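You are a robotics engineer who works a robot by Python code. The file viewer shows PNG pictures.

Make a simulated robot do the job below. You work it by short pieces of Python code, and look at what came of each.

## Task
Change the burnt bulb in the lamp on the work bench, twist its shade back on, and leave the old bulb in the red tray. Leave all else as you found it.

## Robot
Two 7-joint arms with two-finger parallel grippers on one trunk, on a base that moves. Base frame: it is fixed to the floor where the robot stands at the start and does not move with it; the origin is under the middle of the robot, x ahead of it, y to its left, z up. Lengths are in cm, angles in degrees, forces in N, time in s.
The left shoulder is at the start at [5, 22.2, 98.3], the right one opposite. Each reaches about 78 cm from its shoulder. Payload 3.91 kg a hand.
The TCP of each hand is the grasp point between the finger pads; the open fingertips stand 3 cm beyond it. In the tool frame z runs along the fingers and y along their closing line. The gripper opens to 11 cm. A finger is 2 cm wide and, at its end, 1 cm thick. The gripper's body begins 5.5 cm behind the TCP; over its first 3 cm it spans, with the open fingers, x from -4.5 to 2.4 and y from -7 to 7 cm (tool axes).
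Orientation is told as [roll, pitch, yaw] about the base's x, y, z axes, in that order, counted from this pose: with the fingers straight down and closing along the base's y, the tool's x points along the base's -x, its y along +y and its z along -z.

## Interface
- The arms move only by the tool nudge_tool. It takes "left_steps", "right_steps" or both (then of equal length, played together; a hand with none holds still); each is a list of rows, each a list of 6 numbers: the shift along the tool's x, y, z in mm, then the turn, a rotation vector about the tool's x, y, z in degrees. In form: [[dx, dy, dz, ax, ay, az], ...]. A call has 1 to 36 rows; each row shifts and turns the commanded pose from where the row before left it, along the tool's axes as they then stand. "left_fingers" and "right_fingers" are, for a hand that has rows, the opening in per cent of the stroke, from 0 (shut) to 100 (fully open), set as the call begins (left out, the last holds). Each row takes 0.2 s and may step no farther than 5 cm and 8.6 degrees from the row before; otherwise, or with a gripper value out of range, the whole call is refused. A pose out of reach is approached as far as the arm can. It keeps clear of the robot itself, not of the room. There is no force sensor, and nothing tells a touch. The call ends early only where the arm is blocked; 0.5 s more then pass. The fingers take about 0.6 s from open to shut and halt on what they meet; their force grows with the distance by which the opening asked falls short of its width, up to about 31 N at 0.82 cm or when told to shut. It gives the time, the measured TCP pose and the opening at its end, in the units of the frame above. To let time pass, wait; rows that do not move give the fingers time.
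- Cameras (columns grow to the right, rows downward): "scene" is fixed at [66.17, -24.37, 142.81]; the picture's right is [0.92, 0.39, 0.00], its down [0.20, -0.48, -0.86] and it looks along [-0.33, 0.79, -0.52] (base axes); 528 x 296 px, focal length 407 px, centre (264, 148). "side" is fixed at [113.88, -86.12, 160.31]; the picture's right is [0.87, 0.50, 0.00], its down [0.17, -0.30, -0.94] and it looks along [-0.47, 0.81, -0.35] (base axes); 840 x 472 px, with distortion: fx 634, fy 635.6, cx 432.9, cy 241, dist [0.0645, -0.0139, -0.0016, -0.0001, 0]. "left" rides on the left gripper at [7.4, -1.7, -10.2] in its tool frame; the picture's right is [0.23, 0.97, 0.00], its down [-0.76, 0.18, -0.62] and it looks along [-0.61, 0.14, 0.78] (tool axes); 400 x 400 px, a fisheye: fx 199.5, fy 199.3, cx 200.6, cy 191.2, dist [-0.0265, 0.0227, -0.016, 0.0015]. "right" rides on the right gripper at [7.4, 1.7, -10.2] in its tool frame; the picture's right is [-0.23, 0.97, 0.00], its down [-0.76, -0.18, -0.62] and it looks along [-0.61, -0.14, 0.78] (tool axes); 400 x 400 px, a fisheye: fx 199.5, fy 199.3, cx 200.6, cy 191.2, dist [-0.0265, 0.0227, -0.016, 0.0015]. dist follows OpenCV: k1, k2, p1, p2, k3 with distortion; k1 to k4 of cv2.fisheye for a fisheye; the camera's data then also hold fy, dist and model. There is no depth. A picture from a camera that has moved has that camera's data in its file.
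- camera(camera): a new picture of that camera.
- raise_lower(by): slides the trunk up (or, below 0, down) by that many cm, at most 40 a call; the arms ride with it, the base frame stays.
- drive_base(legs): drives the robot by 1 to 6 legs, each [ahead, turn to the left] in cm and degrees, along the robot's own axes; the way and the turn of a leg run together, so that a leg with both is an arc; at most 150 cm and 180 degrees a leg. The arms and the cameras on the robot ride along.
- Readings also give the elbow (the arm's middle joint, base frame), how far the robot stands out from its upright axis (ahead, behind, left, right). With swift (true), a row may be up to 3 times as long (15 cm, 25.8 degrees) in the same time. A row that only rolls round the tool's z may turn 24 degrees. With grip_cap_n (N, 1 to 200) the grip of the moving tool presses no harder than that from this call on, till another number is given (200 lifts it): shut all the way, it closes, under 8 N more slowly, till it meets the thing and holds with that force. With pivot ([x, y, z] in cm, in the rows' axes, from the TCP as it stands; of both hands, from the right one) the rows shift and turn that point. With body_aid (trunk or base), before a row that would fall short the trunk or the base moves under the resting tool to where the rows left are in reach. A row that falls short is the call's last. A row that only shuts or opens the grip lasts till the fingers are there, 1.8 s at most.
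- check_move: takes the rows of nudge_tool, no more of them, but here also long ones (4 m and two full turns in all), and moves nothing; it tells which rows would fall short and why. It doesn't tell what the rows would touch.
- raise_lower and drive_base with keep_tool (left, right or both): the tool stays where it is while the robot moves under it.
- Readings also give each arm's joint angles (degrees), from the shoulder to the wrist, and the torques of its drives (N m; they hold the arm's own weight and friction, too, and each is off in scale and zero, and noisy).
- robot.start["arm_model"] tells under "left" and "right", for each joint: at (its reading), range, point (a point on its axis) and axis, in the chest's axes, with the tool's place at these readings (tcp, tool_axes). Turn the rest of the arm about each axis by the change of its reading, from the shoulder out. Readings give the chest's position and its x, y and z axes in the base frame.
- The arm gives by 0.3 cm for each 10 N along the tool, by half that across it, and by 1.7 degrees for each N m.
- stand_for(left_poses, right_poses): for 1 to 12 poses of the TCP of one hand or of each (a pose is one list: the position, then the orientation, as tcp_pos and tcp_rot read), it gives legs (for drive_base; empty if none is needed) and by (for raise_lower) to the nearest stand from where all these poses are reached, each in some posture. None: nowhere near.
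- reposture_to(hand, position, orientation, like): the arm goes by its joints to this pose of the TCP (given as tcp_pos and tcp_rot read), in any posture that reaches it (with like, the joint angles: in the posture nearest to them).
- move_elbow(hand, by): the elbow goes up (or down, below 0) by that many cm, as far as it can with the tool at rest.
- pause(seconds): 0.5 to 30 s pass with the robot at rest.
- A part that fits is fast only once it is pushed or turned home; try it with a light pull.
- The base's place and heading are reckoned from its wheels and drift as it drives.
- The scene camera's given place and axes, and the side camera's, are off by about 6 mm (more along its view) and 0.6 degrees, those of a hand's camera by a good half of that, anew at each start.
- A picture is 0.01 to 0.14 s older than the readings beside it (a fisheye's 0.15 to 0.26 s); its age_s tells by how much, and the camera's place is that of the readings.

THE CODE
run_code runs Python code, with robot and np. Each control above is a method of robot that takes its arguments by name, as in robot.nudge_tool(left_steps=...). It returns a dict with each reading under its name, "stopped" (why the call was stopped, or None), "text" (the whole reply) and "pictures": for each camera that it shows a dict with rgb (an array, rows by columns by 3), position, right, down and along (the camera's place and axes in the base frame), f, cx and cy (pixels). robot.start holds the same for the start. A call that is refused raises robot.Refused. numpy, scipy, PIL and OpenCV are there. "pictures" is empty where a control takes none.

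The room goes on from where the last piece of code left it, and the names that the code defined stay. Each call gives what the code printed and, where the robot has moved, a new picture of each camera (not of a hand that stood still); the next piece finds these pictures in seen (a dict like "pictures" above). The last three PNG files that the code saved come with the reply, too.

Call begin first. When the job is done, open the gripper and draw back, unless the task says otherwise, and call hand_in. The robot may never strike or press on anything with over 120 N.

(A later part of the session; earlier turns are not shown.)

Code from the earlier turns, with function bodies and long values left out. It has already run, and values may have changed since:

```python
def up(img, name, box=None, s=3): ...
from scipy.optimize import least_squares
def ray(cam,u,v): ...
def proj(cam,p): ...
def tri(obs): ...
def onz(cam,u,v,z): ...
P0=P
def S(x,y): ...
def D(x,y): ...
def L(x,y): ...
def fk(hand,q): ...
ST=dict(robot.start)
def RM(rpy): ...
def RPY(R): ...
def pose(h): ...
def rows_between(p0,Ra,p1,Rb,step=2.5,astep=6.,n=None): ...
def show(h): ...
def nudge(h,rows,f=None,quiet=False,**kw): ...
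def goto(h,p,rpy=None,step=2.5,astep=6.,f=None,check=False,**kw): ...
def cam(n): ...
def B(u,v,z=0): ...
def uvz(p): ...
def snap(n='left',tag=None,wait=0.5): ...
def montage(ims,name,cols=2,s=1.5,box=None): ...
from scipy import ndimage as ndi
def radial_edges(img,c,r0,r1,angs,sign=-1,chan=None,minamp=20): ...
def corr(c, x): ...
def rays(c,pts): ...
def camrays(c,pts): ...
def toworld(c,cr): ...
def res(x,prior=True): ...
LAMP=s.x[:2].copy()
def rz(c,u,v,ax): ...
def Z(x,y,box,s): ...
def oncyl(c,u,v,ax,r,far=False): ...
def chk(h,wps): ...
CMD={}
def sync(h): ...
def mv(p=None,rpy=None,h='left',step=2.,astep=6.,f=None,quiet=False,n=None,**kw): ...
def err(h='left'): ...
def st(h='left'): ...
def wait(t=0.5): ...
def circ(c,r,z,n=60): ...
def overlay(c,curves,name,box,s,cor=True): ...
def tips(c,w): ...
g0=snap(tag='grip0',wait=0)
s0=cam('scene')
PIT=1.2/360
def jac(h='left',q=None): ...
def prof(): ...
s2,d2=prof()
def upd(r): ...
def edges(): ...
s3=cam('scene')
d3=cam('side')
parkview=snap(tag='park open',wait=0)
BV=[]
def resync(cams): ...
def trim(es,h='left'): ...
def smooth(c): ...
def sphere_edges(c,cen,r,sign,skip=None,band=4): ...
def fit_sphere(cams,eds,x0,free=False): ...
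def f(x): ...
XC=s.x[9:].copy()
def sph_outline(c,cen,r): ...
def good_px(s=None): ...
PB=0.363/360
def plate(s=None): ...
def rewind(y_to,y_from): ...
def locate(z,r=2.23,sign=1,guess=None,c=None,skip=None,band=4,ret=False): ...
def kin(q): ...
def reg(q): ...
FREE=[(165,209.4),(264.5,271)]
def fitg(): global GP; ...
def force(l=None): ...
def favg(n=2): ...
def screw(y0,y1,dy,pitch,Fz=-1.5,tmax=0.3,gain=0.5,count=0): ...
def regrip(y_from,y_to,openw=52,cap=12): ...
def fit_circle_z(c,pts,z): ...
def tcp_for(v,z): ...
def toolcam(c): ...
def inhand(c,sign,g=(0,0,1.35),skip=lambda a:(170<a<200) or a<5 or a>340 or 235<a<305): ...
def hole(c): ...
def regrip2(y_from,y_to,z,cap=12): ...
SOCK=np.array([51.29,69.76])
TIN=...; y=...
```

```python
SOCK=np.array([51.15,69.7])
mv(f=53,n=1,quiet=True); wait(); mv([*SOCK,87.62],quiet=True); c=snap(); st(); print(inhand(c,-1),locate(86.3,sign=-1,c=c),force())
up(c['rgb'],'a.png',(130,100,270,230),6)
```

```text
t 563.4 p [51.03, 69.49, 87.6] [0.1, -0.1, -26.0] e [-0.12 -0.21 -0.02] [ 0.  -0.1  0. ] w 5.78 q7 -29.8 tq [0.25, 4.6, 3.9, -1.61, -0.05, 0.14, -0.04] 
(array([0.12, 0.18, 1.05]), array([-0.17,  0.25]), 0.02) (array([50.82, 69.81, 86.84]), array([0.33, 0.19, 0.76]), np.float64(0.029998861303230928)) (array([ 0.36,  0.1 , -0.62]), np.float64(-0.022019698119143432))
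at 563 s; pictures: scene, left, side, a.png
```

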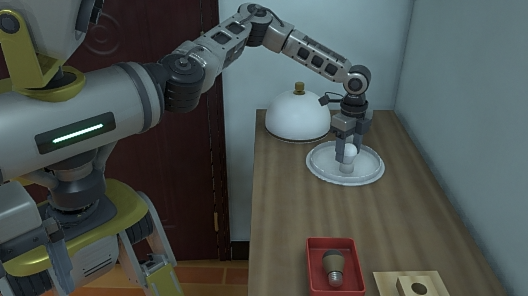

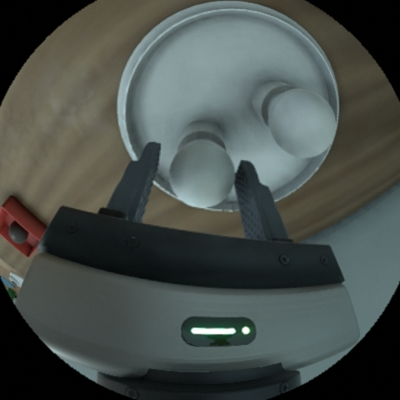

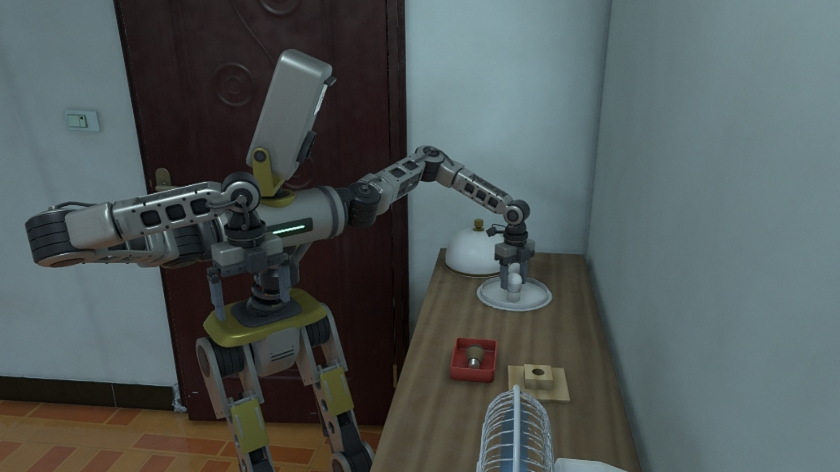

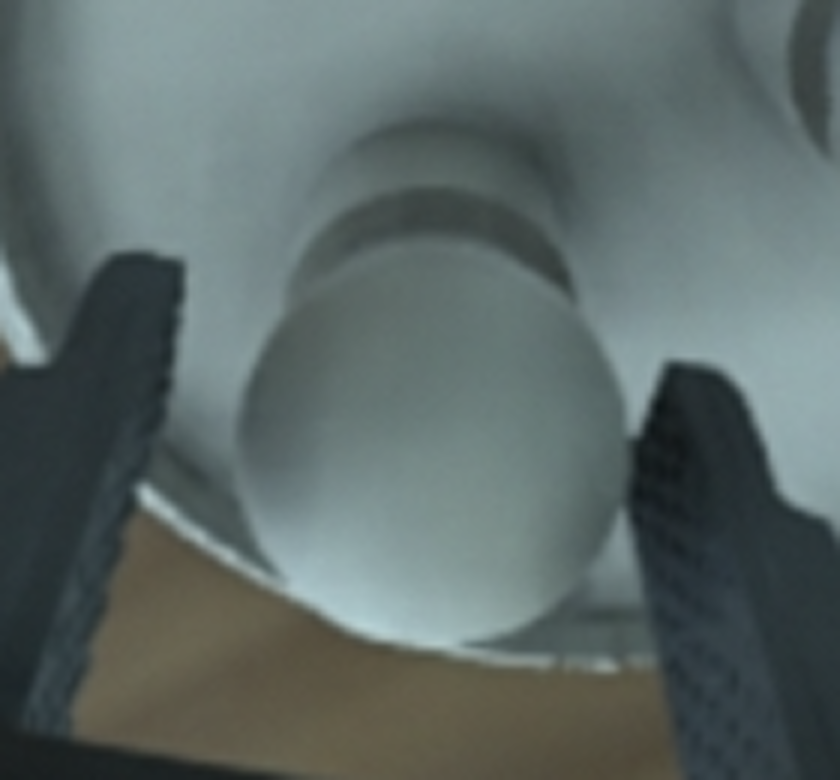

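```python
p=CMD['left'][0]+CMD['left'][1]@np.array([-0.1,0.2,0]); mv(p,quiet=True); c=snap(); print(inhand(c,-1))
mv(f=0,n=1,grip_cap_n=20,quiet=True); print(favg()); st(); screw.corr=np.zeros(3)
p=CMD['left'][0]+[0,0,-0.2]; mv(p,quiet=True); print(favg())
for i in range(9):
    y,TIN=screw(y,y-1.5,-1.5,PB,Fz=-6,tmax=0.7,count=TIN); F,T=favg(1); pl=plate(); print('   T %.2f'%T,pl)
    if T<-0.5 or abs(pl[1]-305.45)>0.4: break
```

```text
(array([0.29, 0.06, 0.94]), array([-0.11,  0.11]), 0.016)
(array([ 0.01, -0.06, -0.19]), np.float64(-0.011995799573511646))
t 566.6 p [51.15, 69.6, 87.65] [0.2, -0.2, -26.0] e [-0.18 -0.24  0.03] [ 0.1 -0.3  0. ] w 4.36 q7 -30.2 tq [0.36, 4.86, 3.89, -1.58, -0.04, 0.13, -0.02] 
(array([ 0.03, -0.42, -2.88]), np.float64(-0.0019887843609468605))
-728 y -28 p [51.16, 69.6, 87.65] yaw -26.7 cmd [51.33 69.84 87.42] F [ 0.2 -0.5 -3.1] T -0.56 w 4.36 
   T -0.54 [185.66 305.4  384.31]
at 569 s; pictures: scene, left, side
```

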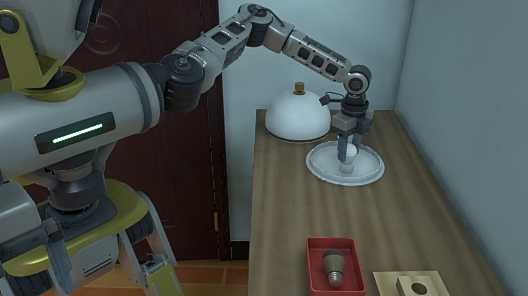

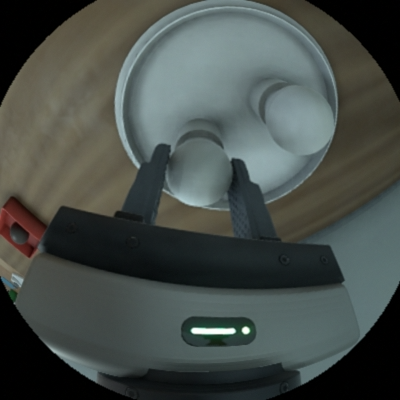

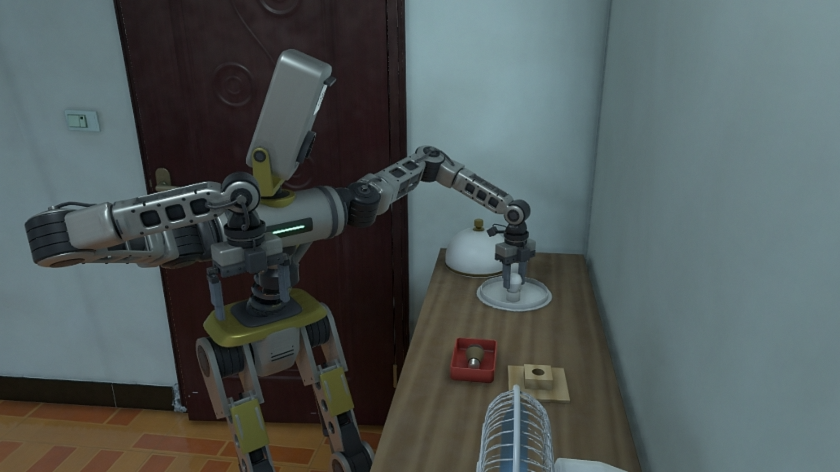

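```python
mv(CMD['left'][0]+[0,0,0.1],y+1,quiet=True); mv(f=53,n=1,quiet=True); t0=ST['time_s']+0.3; wait()
mv(np.r_[CMD['left'][0][:2],95],step=1,quiet=True); wait(); st()
sync('left')
PV=[];E=[]
for p,yy in [([50,73.3,99],-26),([50,73.3,99],-100),([50,73.3,99],-20),([50,73.3,99],60),([50,73.3,99],140),([50,73.3,101],100)]:
    mv(p,yy,astep=8,quiet=True,f=100); PV.append(snap(tag='plate')); st(); E.append(np.r_[err()])
FREE.append((t0,ST['time_s'])); trim(E); fitg()
def plate_fit(cams):
    out=[]
    for c in cams:
        cc=corr(smooth(c),XC); pts=[]
        g=c['rgb'][...,2].astype(float)
        for a in np.radians(np.arange(0,360,5)):
            rr=np.arange(10.3,12,0.02); W=np.c_[LAMP[0]+rr*np.cos(a),LAMP[1]+rr*np.sin(a),np.full(len(rr),80.3)]
            uv=proj(cc,W); v=ndi.map_coordinates(g,[uv[:,1],uv[:,0]],order=1,mode='nearest')
            if v[-1]>75 or v[-1]<15 or v.max()<105: continue
            th=(v.max()+v[-1])/2; i=np.where(v>th)[0][-1]; pts.append(W[i,:2])
        Pw=np.array(pts); s=least_squares(lambda x:np.hypot(*(Pw-x[:2]).T)-x[2],np.r_[LAMP,11],loss='cauchy',f_scale=0.05); out.append(s.x); 
    return np.array(out)
a=plate_fit(BV); print(a,a.mean(0)); b=plate_fit(PV); print(b,b.mean(0))
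montage(PV,'a.png',3,2,(80,0,320,240))
up(cam('scene')['rgb'],'b.png',(300,115,400,195),9)
```

```text
t 573.7 p [51.2, 69.59, 95.13] [0.1, -0.1, -26.6] e [-0.13 -0.25  0.13] [ 0.  -0.1 -0.1] w 5.85 q7 -30.4 tq [-0.15, 4.05, 4.2, -1.52, -0.05, 0.14, -0.03] 
t 575.2 p [49.94, 73.37, 98.89] [0.1, -0.2, -26.2] e [-0.06  0.07 -0.11] [ 0.  -0.2 -0.2] w 10.99 q7 -37.7 tq [-1.02, 4.51, 4.18, -1.45, -0.07, 0.15, -0.02] 
t 578.0 p [49.96, 73.41, 98.91] [-0.1, 0.1, -100.1] e [-0.04  0.11 -0.09] [ 0.1  0.1 -0.1] w 10.99 q7 -111.1 tq [-1.07, 4.21, 4.33, -1.43, -0.07, 0.15, 0.04] 
t 581.0 p [50.04, 73.38, 99.0] [0.0, 0.2, -19.9] e [0.04 0.08 0.  ] [0.1 0.2 0.1] w 10.99 q7 -31.7 tq [-0.44, 5.12, 4.12, -1.72, -0.08, 0.11, -0.08] 
t 583.8 p [50.02, 73.41, 98.97] [0.2, 0.4, 60.2] e [ 0.02  0.11 -0.03] [-0.2  0.4  0.2] w 10.99 q7 47.5 tq [-0.89, 5.9, 4.09, -1.96, -0.03, 0.13, -0.08] 
t 586.8 p [50.05, 73.32, 98.96] [0.2, -0.4, 140.0] e [ 0.05  0.02 -0.04] [0.1 0.4 0. ] w 10.99 q7 126.4 tq [-0.11, 7.12, 3.97, -2.5, -0.05, 0.15, -0.08] 
t 588.7 p [50.02, 73.27, 100.97] [0.1, -0.3, 100.2] e [ 0.02 -0.03 -0.03] [0.3 0.2 0.2] w 10.99 q7 87.2 tq [-1.12, 6.09, 4.07, -2.22, -0.01, 0.14, 0.03] 
105 [0.39 0.37 0.15 0.17 0.06 0.04 0.04]
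[[50.1  73.6  11.14]
 [50.13 73.55 11.16]
 [49.97 73.57 11.17]
 [50.05 73.44 11.1 ]
 [50.03 73.48 11.13]
 [50.09 73.38 11.1 ]
 [50.1  73.41 11.11]] [50.07 73.49 11.13]
[[49.87 73.24 11.09]
 [49.91 73.15 11.09]
 [49.96 73.23 11.14]
 [49.84 73.24 11.1 ]
 [49.97 73.26 11.1 ]
 [49.93 73.19 11.08]] [49.91 73.22 11.1 ]
at 589 s; pictures: scene, left, side, a.png, b.png
```

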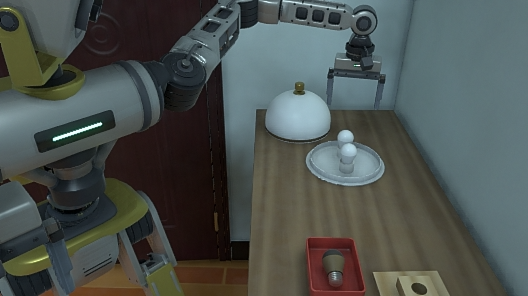

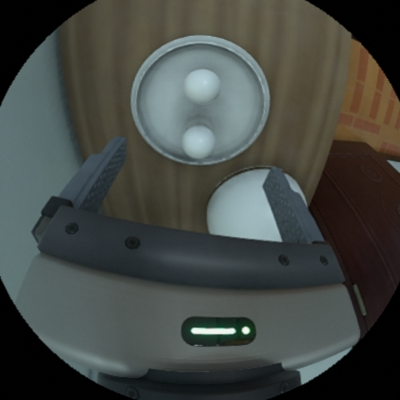

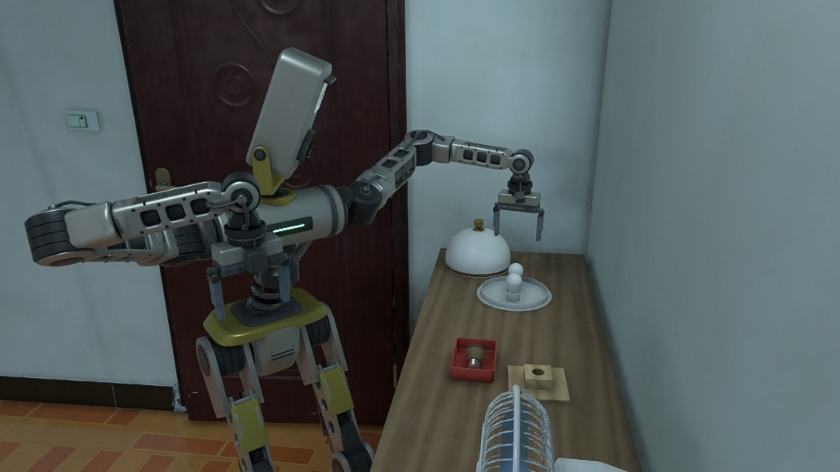

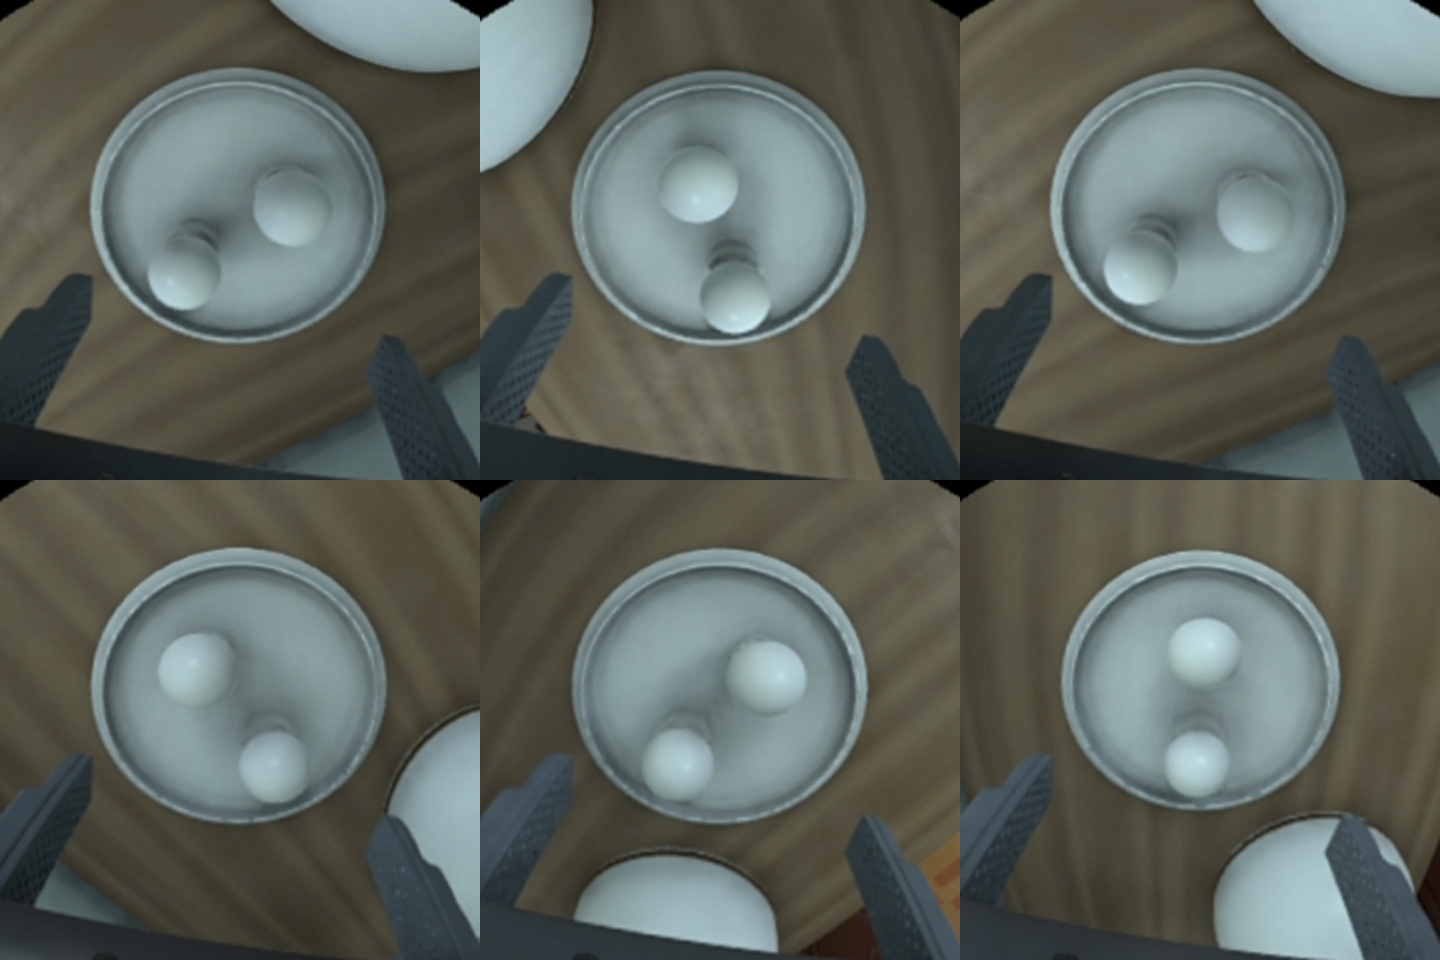

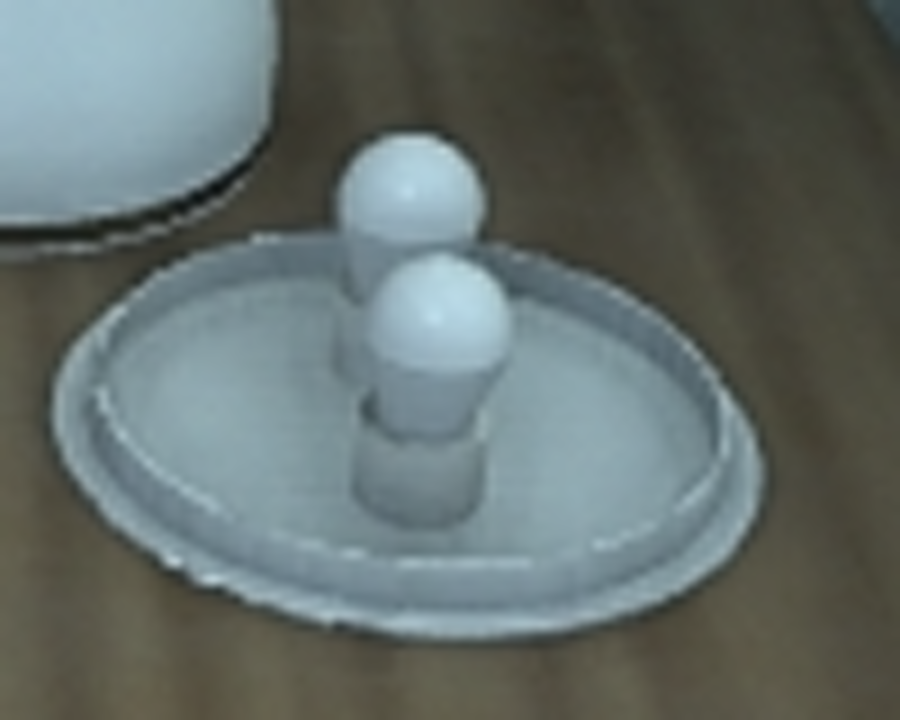

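```python
LAMP2=b.mean(0)[:2]; PK=np.array([30.33,88.56]); t0=ST['time_s']
def dome_in_tool(c,zc):
    t=corr(toolcam(c),XC); g=np.array([0,0,zc]); 
    ol=None; o=t['position']; d=g-o; L=np.linalg.norm(d); d/=L; a=np.cross(d,[0,0,1.]);a/=np.linalg.norm(a);b_=np.cross(d,a); r=10.7
    tt=np.radians(np.arange(0,360,4))[:,None]; pts=[]
    G=c['rgb'][...,2].astype(float)
    for th in tt[:,0]:
        rr=np.arange(9.9,11.5,0.02)[:,None]; W=g-d*rr*rr/L+rr*np.sqrt(1-rr*rr/L/L)*(np.cos(th)*a+np.sin(th)*b_)
        uv=proj(t,W); v=ndi.map_coordinates(G,[uv[:,1],uv[:,0]],order=1,mode='nearest'); dv=-ndi.gaussian_filter1d(v,3,order=1); i=np.argmax(dv)
        if v[0]-v[-1]>45 and 3<i<len(v)-4: pts.append(uv[i])
    D_=rays(t,pts); s=least_squares(lambda x:np.linalg.norm(np.cross(D_,o-x),axis=1)-r,g,loss='cauchy',f_scale=0.03); return s.x
print('held originally',dome_in_tool(g0,13.9),'parked',dome_in_tool(parkview,13.9))
mv([42,79,104],90,quiet=True,f=50)
mv([*PK,102],90); c=snap(); print(dome_in_tool(c,19.6)); st()
mv([*PK,96.3],step=1); c=snap(); st(); print(dome_in_tool(c,13.9)); FREE.append((t0,ST['time_s'])); fitg()
montage([parkview,c],'a.png',2,4.5,(130,100,270,230))
```

```text
held originally [ 0.09 -0.01 13.79] parked [ 0.09  0.02 13.77]
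t 592.5 p [30.41, 88.46, 102.06] [-0.1, 0.4, 90.0] e [ 0.08 -0.1   0.06] [-0.4 -0.1  0. ] w 5.46 q7 36.3 tq [-7.19, 3.72, 3.39, -1.71, -0.1, 0.14, -0.03] 
[-0.06  0.03 19.41]
t 593.0 p [30.42, 88.46, 102.05] [0.0, 0.3, 90.0] e [ 0.09 -0.1   0.05] [-0.3  0.   0. ] w 5.46 q7 36.4 tq [-7.63, 4.52, 3.44, -1.99, -0.02, 0.14, 0.03] 
t 594.6 p [30.32, 88.58, 96.39] [0.0, 0.3, 90.0] e [-0.01  0.02  0.09] [-0.3  0.   0. ] w 5.46 q7 37.4 tq [-6.93, 2.55, 3.44, -2.17, -0.13, 0.18, -0.06] 
t 595.1 p [30.32, 88.58, 96.42] [0.0, 0.3, 90.0] e [-0.01  0.02  0.12] [-0.3  0.   0. ] w 5.46 q7 37.4 tq [-7.89, 3.08, 3.56, -2.0, -0.01, 0.13, -0.03] 
[ 0.02  0.03 13.77]
110 [0.4  0.38 0.16 0.17 0.06 0.04 0.04]
at 595 s; pictures: scene, left, side, a.png
```

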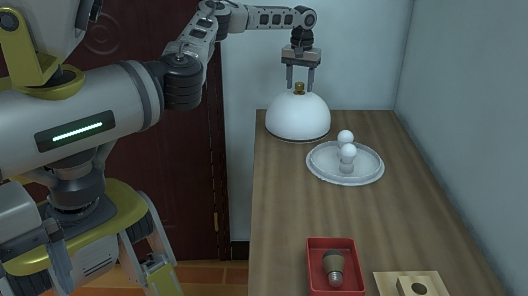

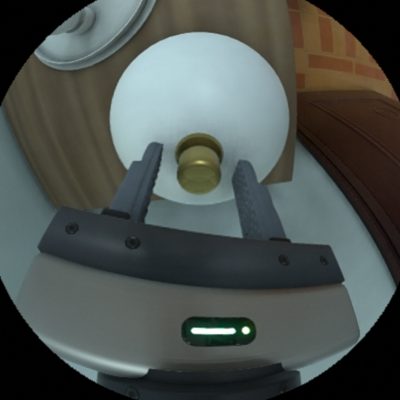

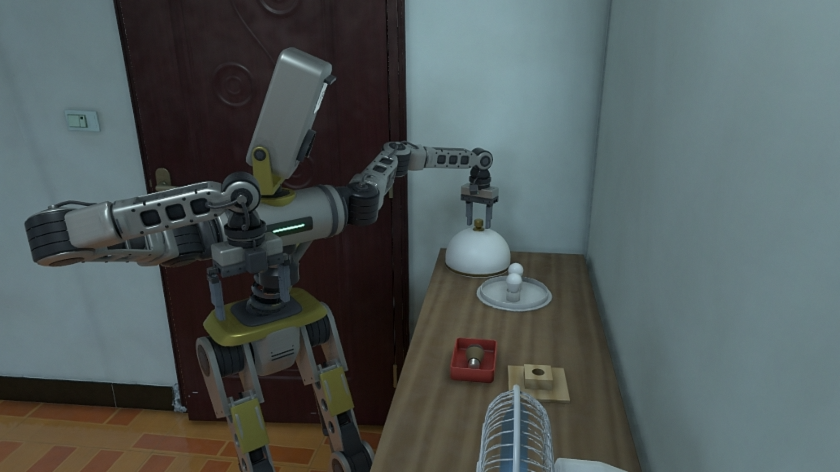

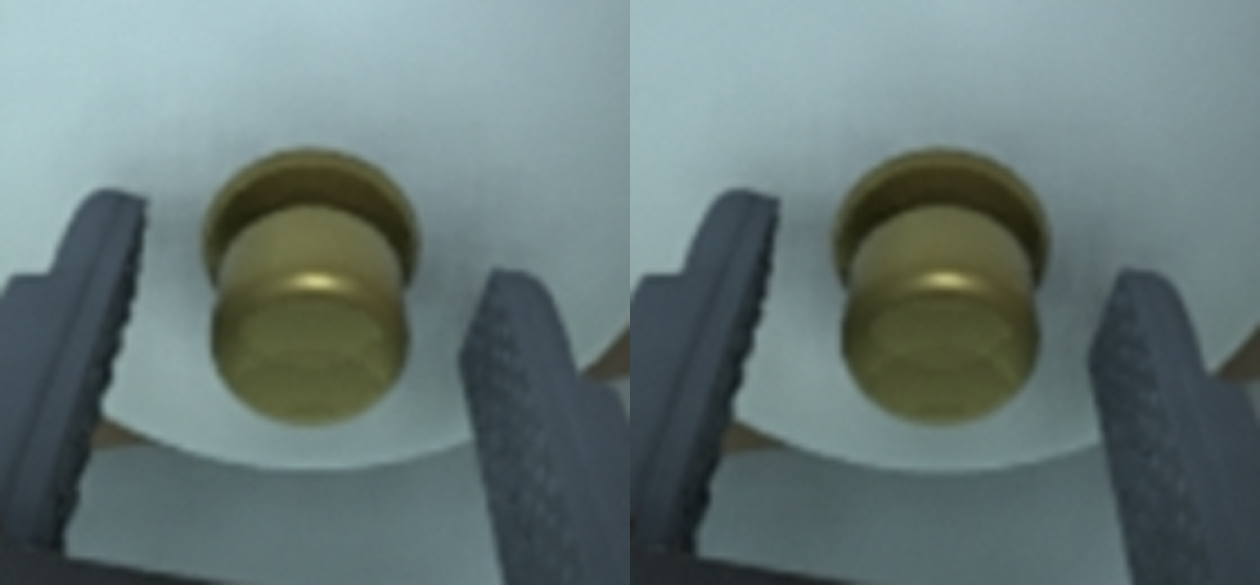

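```python
mv(f=0,n=1,grip_cap_n=25); wait()
mv([*PK,97.5],step=0.4,quiet=True); print(favg())
mv([*PK,110],step=1.5)
E=[]
mv([*LAMP2,110],100,step=1.5); wait(); st(); E.append(np.r_[err()])
for z,yy in [(107,110),(104,115),(102,120),(100,120)]:
    mv([*LAMP2,z],yy,step=1,quiet=True); print(favg(1)); st(); E.append(np.r_[err()])
print(np.mean(E,0)); c=snap(wait=0); print(dome_in_tool(c,13.9))
s5=cam('scene');d5=cam('side')
montage([s3,s5],'a.png',2,6,(295,90,400,195)); montage([d3,d5],'b.png',2,6,(465,220,565,320))
```

```text
t 596.3 p [30.31, 88.58, 96.42] [0.0, 0.3, 90.0] e [-0.02  0.02  0.12] [-0.3  0.   0. ] w 2.94 q7 37.4 tq [-7.39, 2.99, 3.57, -1.95, -0.05, 0.14, -0.01] 
(array([-0.26, -0.22,  2.92]), np.float64(-0.004719393366667371))
t 601.1 p [30.25, 88.47, 109.99] [-0.1, 0.2, 90.0] e [-0.08 -0.09 -0.01] [-0.2 -0.1  0. ] w 2.94 q7 32.9 tq [-7.0, 5.77, 3.22, -2.18, -0.08, 0.14, -0.06] 
t 605.0 p [49.8, 73.34, 109.88] [-0.3, 0.1, 100.0] e [-0.11  0.12 -0.12] [-0.  -0.3  0. ] w 2.94 q7 83.4 tq [0.27, 8.09, 4.18, -3.49, 0.07, 0.13, -0.09] 
t 605.5 p [49.82, 73.34, 109.91] [-0.3, 0.1, 99.9] e [-0.09  0.12 -0.09] [-0.  -0.3 -0.1] w 2.94 q7 83.3 tq [-0.08, 8.21, 4.1, -3.23, -0.03, 0.15, -0.06] 
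(array([0.79, 0.55, 0.62]), np.float64(-0.02979145002644387))
t 606.9 p [49.87, 73.22, 106.95] [-0.2, 0.2, 109.7] e [-0.04  0.   -0.05] [-0.1 -0.3 -0.3] w 2.94 q7 93.7 tq [-0.58, 8.16, 4.26, -3.43, -0.02, 0.15, -0.05] 
(array([0.52, 0.42, 0.8 ]), np.float64(-0.009733252063245764))
t 608.3 p [49.81, 73.26, 104.03] [0.0, 0.2, 115.0] e [-0.1   0.04  0.03] [-0.2 -0.1 -0. ] w 2.94 q7 99.2 tq [-0.46, 8.26, 4.27, -3.36, 0.0, 0.15, -0.03] 
(array([0.47, 0.38, 0.85]), np.float64(-0.019715511453634194))
t 609.7 p [49.83, 73.12, 102.08] [0.0, 0.1, 119.9] e [-0.08 -0.1   0.08] [-0.1 -0.  -0.1] w 2.94 q7 104.5 tq [-0.28, 8.3, 4.26, -3.34, -0.02, 0.15, -0.04] 
(array([0.87, 0.57, 0.14]), np.float64(-0.01971499895767571))
t 611.0 p [49.84, 73.24, 99.9] [0.0, 0.1, 119.9] e [-0.07  0.02 -0.1 ] [-0.1 -0.  -0.1] w 2.94 q7 104.7 tq [-0.56, 7.77, 4.2, -3.34, -0.01, 0.15, -0.04] 
[-0.08  0.02 -0.03 -0.1  -0.15 -0.12]
[ 0.02  0.03 13.81]
at 611 s; pictures: scene, left, side, a.png, b.png
```

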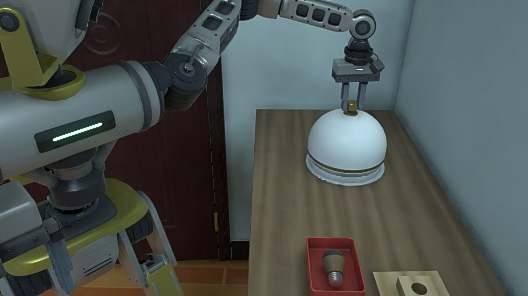

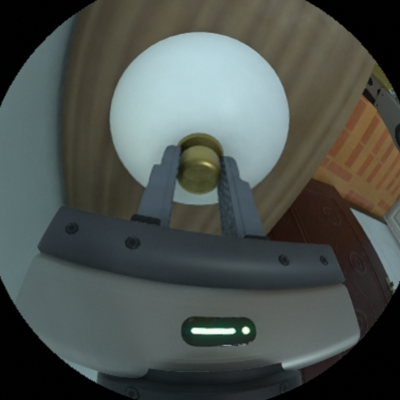

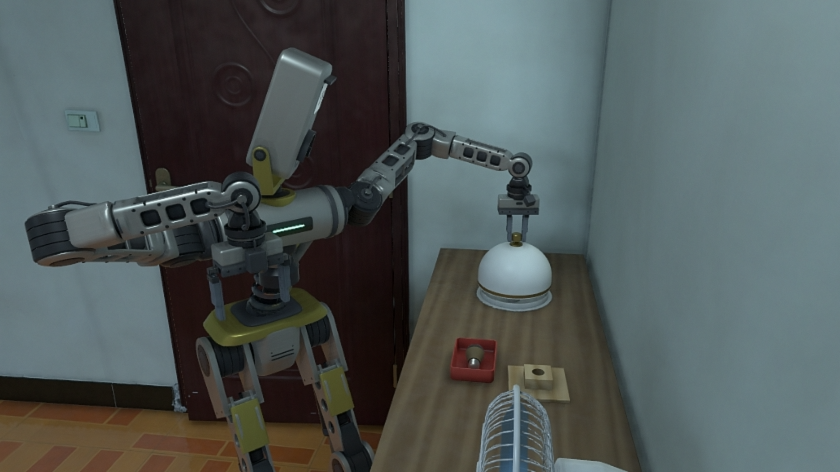

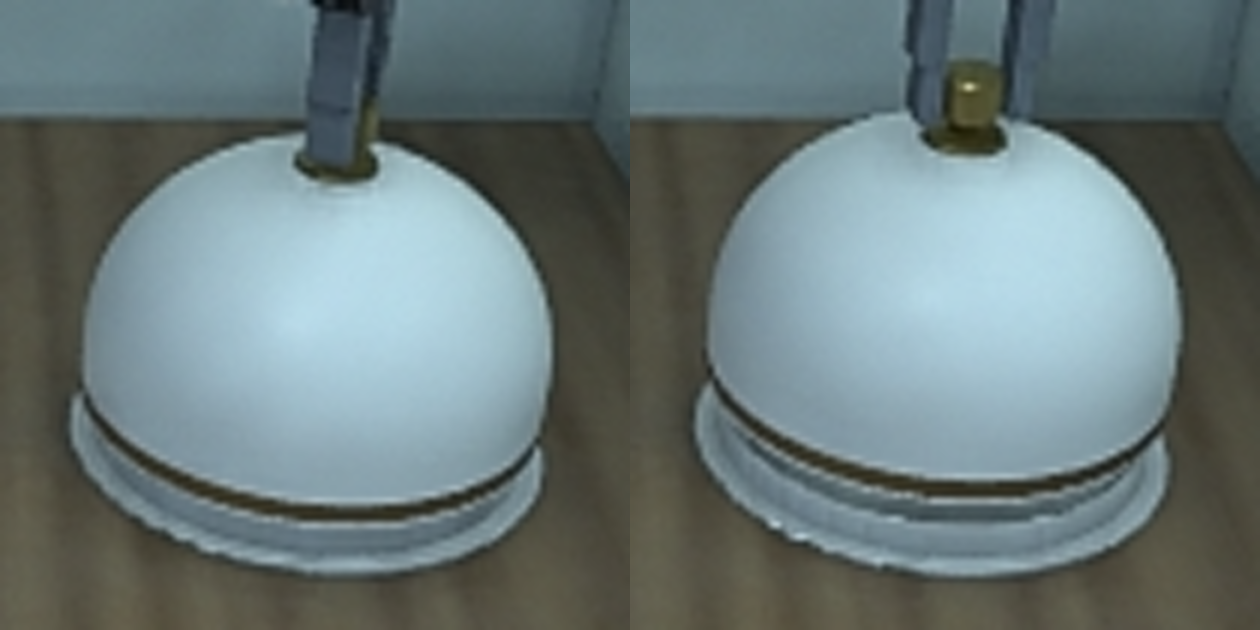

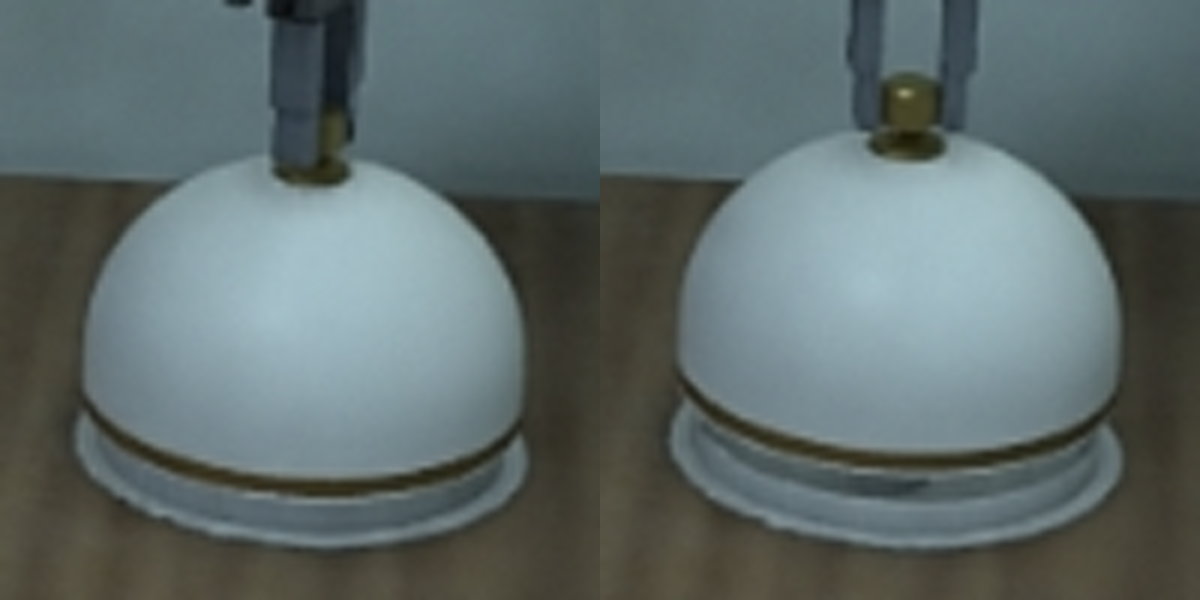

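```python
trim(E); F0,_=favg(2); print(F0)
for z in [99.2,98.7,98.4,98.1,97.8,97.5,97.3,97.15,97.0,96.9,96.8,96.7]:
    mv([*LAMP2,z],quiet=True); F,T=favg(1); print(z,ST['left_tcp_pos'],(F-F0).round(1),edges())
    if F[2]-F0[2]<-3: break
s6=cam('scene'); montage([s2,s6],'a.png',2,6,(295,100,400,195))
```

```text
[0.61 0.39 0.4 ]
99.2 [49.98, 73.25, 99.12] [-0.4  0.   0.5] (np.float64(172.46), np.float64(185.62))
98.7 [50.06, 73.21, 98.74] [ 0.2 -0.  -0.1] (np.float64(173.67), np.float64(185.61))
98.4 [49.86, 73.17, 98.33] [ 0.1  0.  -0.1] (np.float64(174.63), np.float64(185.61))
98.1 [50.01, 73.09, 98.15] [ 0.5  0.5 -0.6] (np.float64(175.95), np.float64(185.61))
97.8 [49.88, 73.1, 97.85] [ 0.  -0.   0.2] (np.float64(176.75), np.float64(185.6))
97.5 [49.99, 73.28, 97.51] [-0.1  0.1  0.2] (np.float64(177.89), np.float64(185.61))
97.3 [50.03, 73.21, 97.29] [ 0.  -0.1  0.2] (np.float64(178.47), np.float64(185.5))
97.15 [50.0, 73.14, 97.06] [-0.2 -0.   0.4] (np.float64(178.8), np.float64(185.43))
97.0 [50.0, 73.14, 97.09] [1.3 0.4 0.8] (np.float64(179.24), np.float64(185.51))
96.9 [50.0, 73.14, 97.09] [ 0.5  0.1 -0.9] (np.float64(179.26), np.float64(185.55))
96.8 [50.0, 73.14, 97.09] [-0.2 -0.8 -2.9] (np.float64(179.26), np.float64(185.54))
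96.7 [50.0, 73.14, 97.09] [-0.3 -1.4 -4.3] (np.float64(179.25), np.float64(185.54))
at 624 s; pictures: scene, left, side, a.png
```

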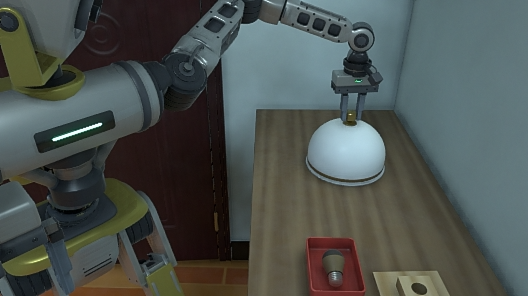

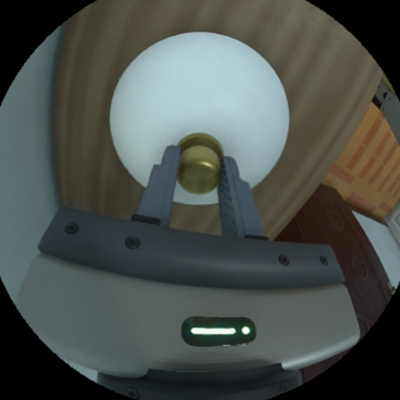

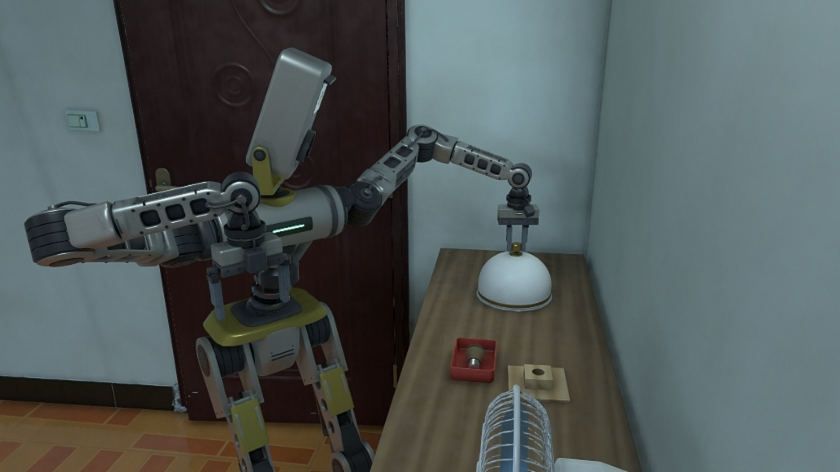

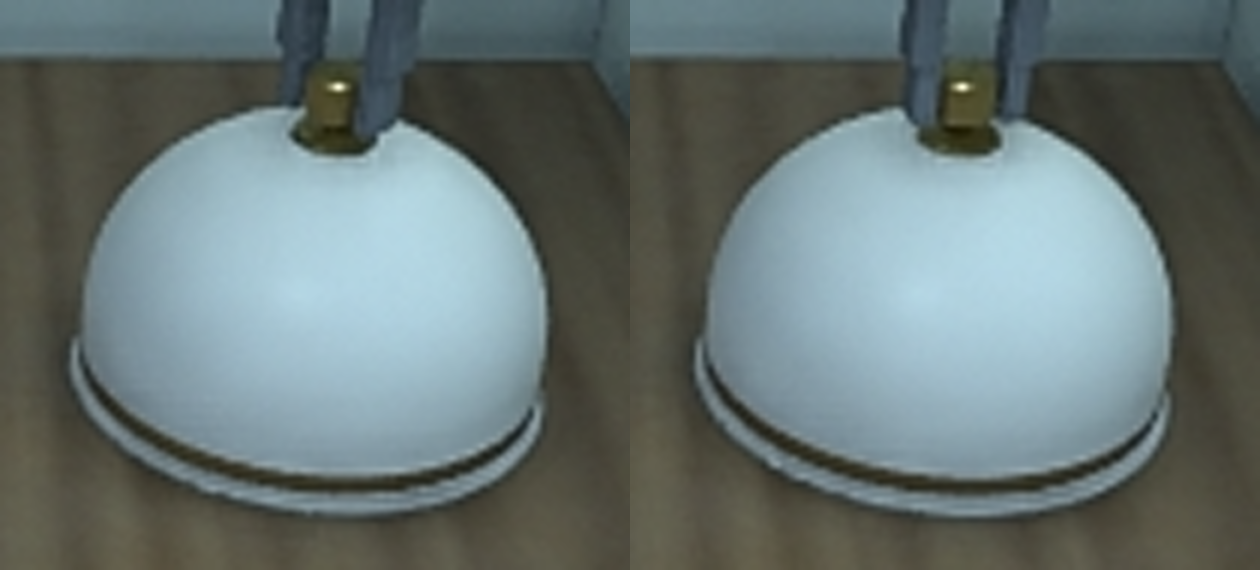

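```python
screw.corr=np.zeros(3)
y,TS=screw(120,-20,-5,PIT,Fz=-4,tmax=0.25,count=0); print(edges(),plate())
```

```text
-5 y 115 p [50.0, 73.14, 97.07] yaw 115.2 cmd [49.91 73.22 96.68] F [ 0.6 -1.2 -5.5] T -0.04 w 2.94 
-10 y 110 p [49.99, 73.14, 97.06] yaw 110.2 cmd [49.91 73.23 96.69] F [ 0.6 -0.3 -4.2] T -0.03 w 2.94 
-15 y 105 p [49.99, 73.14, 97.04] yaw 105.2 cmd [49.91 73.23 96.67] F [ 0.4 -0.5 -3.9] T -0.05 w 2.94 
-20 y 100 p [49.92, 73.33, 96.9] yaw 100.2 cmd [49.9  73.23 96.66] F [ 0.3 -0.8 -4.1] T -0.04 w 2.94 
-25 y 95 p [49.92, 73.33, 96.89] yaw 95.2 cmd [49.9  73.24 96.64] F [ 0.2 -0.8 -4.1] T -0.04 w 2.94 
-30 y 90 p [49.92, 73.33, 96.87] yaw 90.3 cmd [49.9  73.25 96.63] F [ 0.3 -0.3 -4.3] T -0.03 w 2.94 
-35 y 85 p [49.91, 73.33, 96.85] yaw 85.2 cmd [49.9  73.25 96.61] F [ 0.4 -0.3 -4.1] T -0.05 w 2.94 
-40 y 80 p [49.91, 73.11, 96.91] yaw 80.2 cmd [49.89 73.25 96.6 ] F [ 1.9  0.8 -3.9] T -0.05 w 2.94 
-45 y 75 p [49.9, 73.11, 96.89] yaw 75.3 cmd [49.88 73.24 96.58] F [ 0.3 -0.4 -4.1] T -0.02 w 2.94 
-50 y 70 p [49.9, 73.11, 96.87] yaw 70.3 cmd [49.88 73.25 96.57] F [ 0.1 -0.6 -3.6] T -0.05 w 2.94 
-55 y 65 p [49.9, 73.11, 96.86] yaw 65.2 cmd [49.88 73.25 96.54] F [ 0.2 -0.4 -3.7] T -0.04 w 2.94 
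-60 y 60 p [49.92, 73.16, 96.89] yaw 60.3 cmd [49.87 73.26 96.52] F [ 0.1 -0.2 -3.4] T -0.05 w 2.94 
-65 y 55 p [49.92, 73.16, 96.87] yaw 55.4 cmd [49.87 73.26 96.5 ] F [ 0.3 -0.2 -3.7] T -0.10 w 2.94 
-70 y 50 p [49.92, 73.16, 96.86] yaw 50.7 cmd [49.87 73.26 96.48] F [ 0.2 -0.7 -4.9] T -0.15 w 2.94 
-75 y 45 p [49.92, 73.16, 96.84] yaw 45.8 cmd [49.87 73.26 96.47] F [ 0.3 -0.5 -3.6] T -0.22 w 2.94 
-80 y 40 p [49.97, 73.23, 96.72] yaw 40.6 cmd [49.87 73.27 96.45] F [ 1.4  0.2 -5. ] T -0.32 w 2.94 
(np.float64(180.02), np.float64(185.62)) [185.62 305.6  384.14]
at 640 s; pictures: scene, left, side
```

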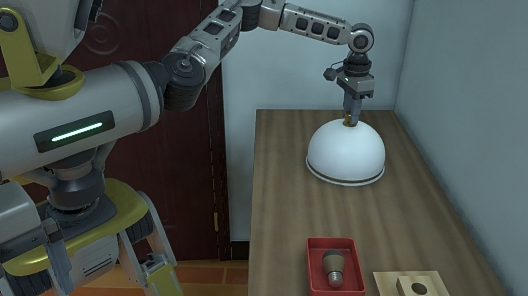

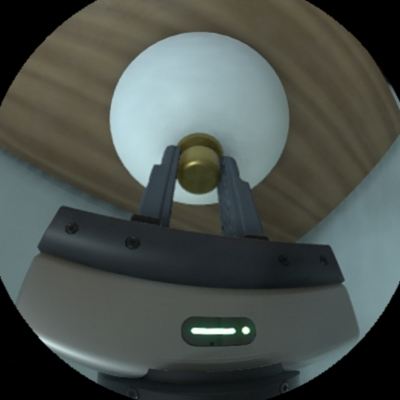

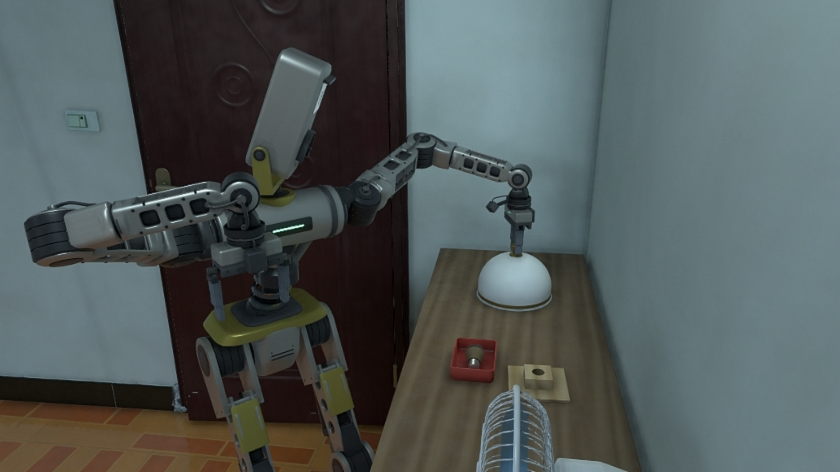

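```python
for i in range(10):
    y,TS=screw(y,y-1.5,-1.5,PIT,Fz=-7,tmax=0.8,count=TS); F,T=favg(1); print('   T %.2f'%T,edges())
    if T<-0.55: break
s7=cam('scene'); d7=cam('side'); montage([s0,s7],'a.png',2,6,(295,100,400,195))
print(s0['rgb'][174:190,347:355,2].mean(1).round().astype(int)); print(s7['rgb'][174:190,347:355,2].mean(1).round().astype(int))
```

```text
-82 y 38 p [49.97, 73.23, 96.72] yaw 39.0 cmd [49.86 73.27 96.46] F [ 0.2 -0.2 -4. ] T -0.33 w 2.94 
   T -0.32 (np.float64(180.09), np.float64(185.62))
-83 y 37 p [49.97, 73.23, 96.72] yaw 37.5 cmd [49.86 73.27 96.41] F [-0.  -0.7 -5.5] T -0.37 w 2.94 
   T -0.35 (np.float64(180.13), np.float64(185.62))
-84 y 36 p [49.96, 73.23, 96.71] yaw 36.2 cmd [49.86 73.27 96.38] F [-0.1 -0.8 -5.4] T -0.38 w 2.94 
   T -0.38 (np.float64(180.14), np.float64(185.61))
-86 y 34 p [49.96, 73.23, 96.71] yaw 34.8 cmd [49.86 73.28 96.36] F [-0.1 -0.7 -5.4] T -0.38 w 2.94 
   T -0.40 (np.float64(180.14), np.float64(185.61))
-88 y 32 p [49.96, 73.23, 96.7] yaw 33.5 cmd [49.86 73.28 96.33] F [-0.3 -1.  -6.8] T -0.41 w 2.94 
   T -0.39 (np.float64(180.15), np.float64(185.6))
-89 y 31 p [49.96, 73.23, 96.7] yaw 31.9 cmd [49.86 73.29 96.32] F [-0.1 -0.7 -5.4] T -0.39 w 2.94 
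   T -0.42 (np.float64(180.16), np.float64(185.6))
-90 y 30 p [49.96, 73.23, 96.69] yaw 30.4 cmd [49.86 73.3  96.29] F [-0.3 -1.1 -6.6] T -0.40 w 2.94 
   T -0.39 (np.float64(180.17), np.float64(185.6))
-92 y 28 p [49.95, 73.23, 96.69] yaw 29.4 cmd [49.86 73.3  96.28] F [-0.3 -1.2 -6.6] T -0.61 w 2.94 
   T -0.60 (np.float64(180.17), np.float64(185.61))
[171 168 165 161 162 167  95  44  43 134 177 133  68  70  71  73]
[170 167 165 158 157 159 118  50  40  93 164 148  70  68  70  72]
at 651 s; pictures: scene, left, side, a.png
```

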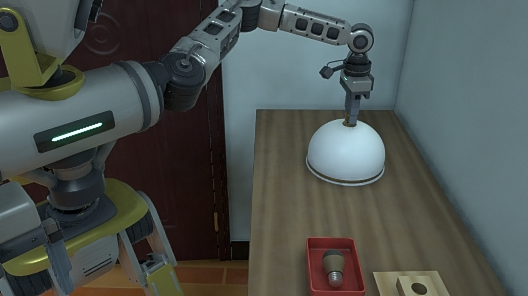

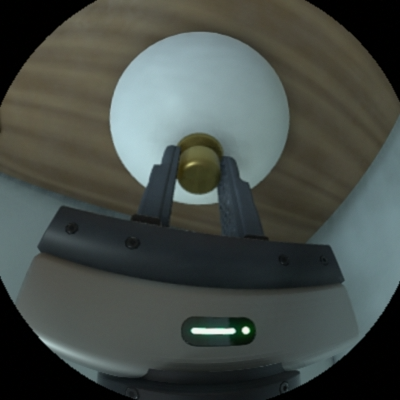

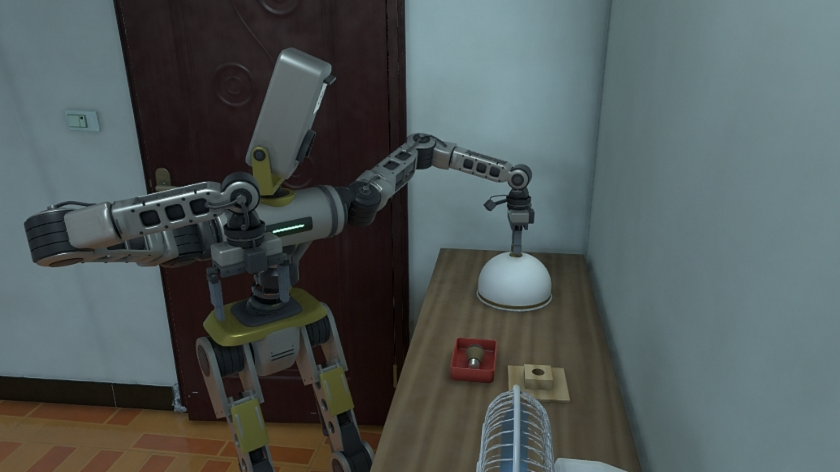

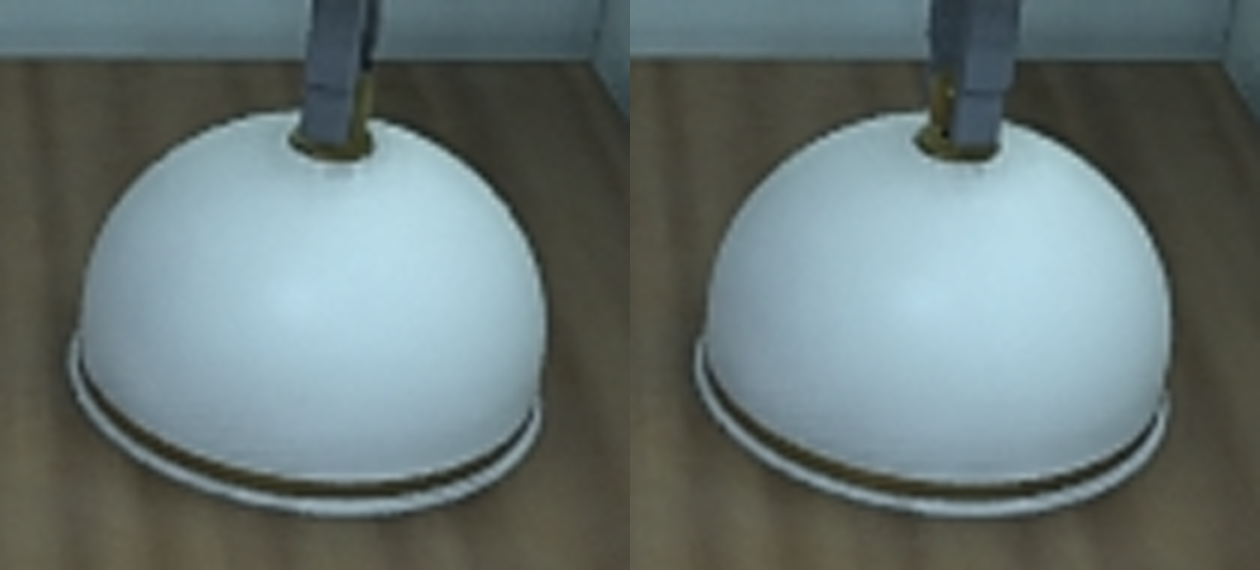

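```python
mv(CMD['left'][0]+[0,0,0.25],y+1,quiet=True); mv(f=60,n=1,quiet=True); wait()
mv(np.r_[CMD['left'][0][:2],106],step=1.5,f=100)
mv([50,48,112],0); cf=snap(tag='final')
mv([42,42,116],-22); wait(2); st()
sf=cam('scene'); df=cam('side')
montage([P0['scene'],sf],'a.png',2,3,(260,95,500,296)); montage([P0['side'],df],'b.png',2,3.5,(420,225,620,472)); up(cf['rgb'],'c.png',(0,0,400,260),3)
```

```text
t 654.6 p [49.87, 73.11, 106.04] [-0.1, -0.1, 29.3] e [ 0.01 -0.19  0.04] [-0.  -0.1  0.3] w 10.99 q7 15.7 tq [-1.05, 6.85, 4.0, -2.45, -0.02, 0.14, -0.04] 
t 657.9 p [50.3, 47.76, 112.0] [0.2, 0.1, 0.2] e [ 0.3  -0.24  0.  ] [0.2 0.1 0.2] w 10.99 q7 37.4 tq [2.21, 5.87, 3.67, -3.67, -0.16, 0.2, 0.0] 
t 660.0 p [42.04, 41.74, 115.93] [0.2, 0.3, -22.0] e [ 0.04 -0.26 -0.07] [ 0.3  0.2 -0. ] w 10.99 q7 29.6 tq [0.53, 4.54, 2.65, -4.9, 0.05, 0.07, -0.07] 
t 662.0 p [42.22, 41.81, 115.89] [0.1, 0.3, -22.0] e [ 0.22 -0.19 -0.11] [ 0.2  0.2 -0. ] w 10.99 q7 29.5 tq [0.94, 4.84, 2.64, -4.51, -0.02, 0.13, -0.03]
at 662 s; pictures: scene, left, side, a.png, b.png, c.png
```

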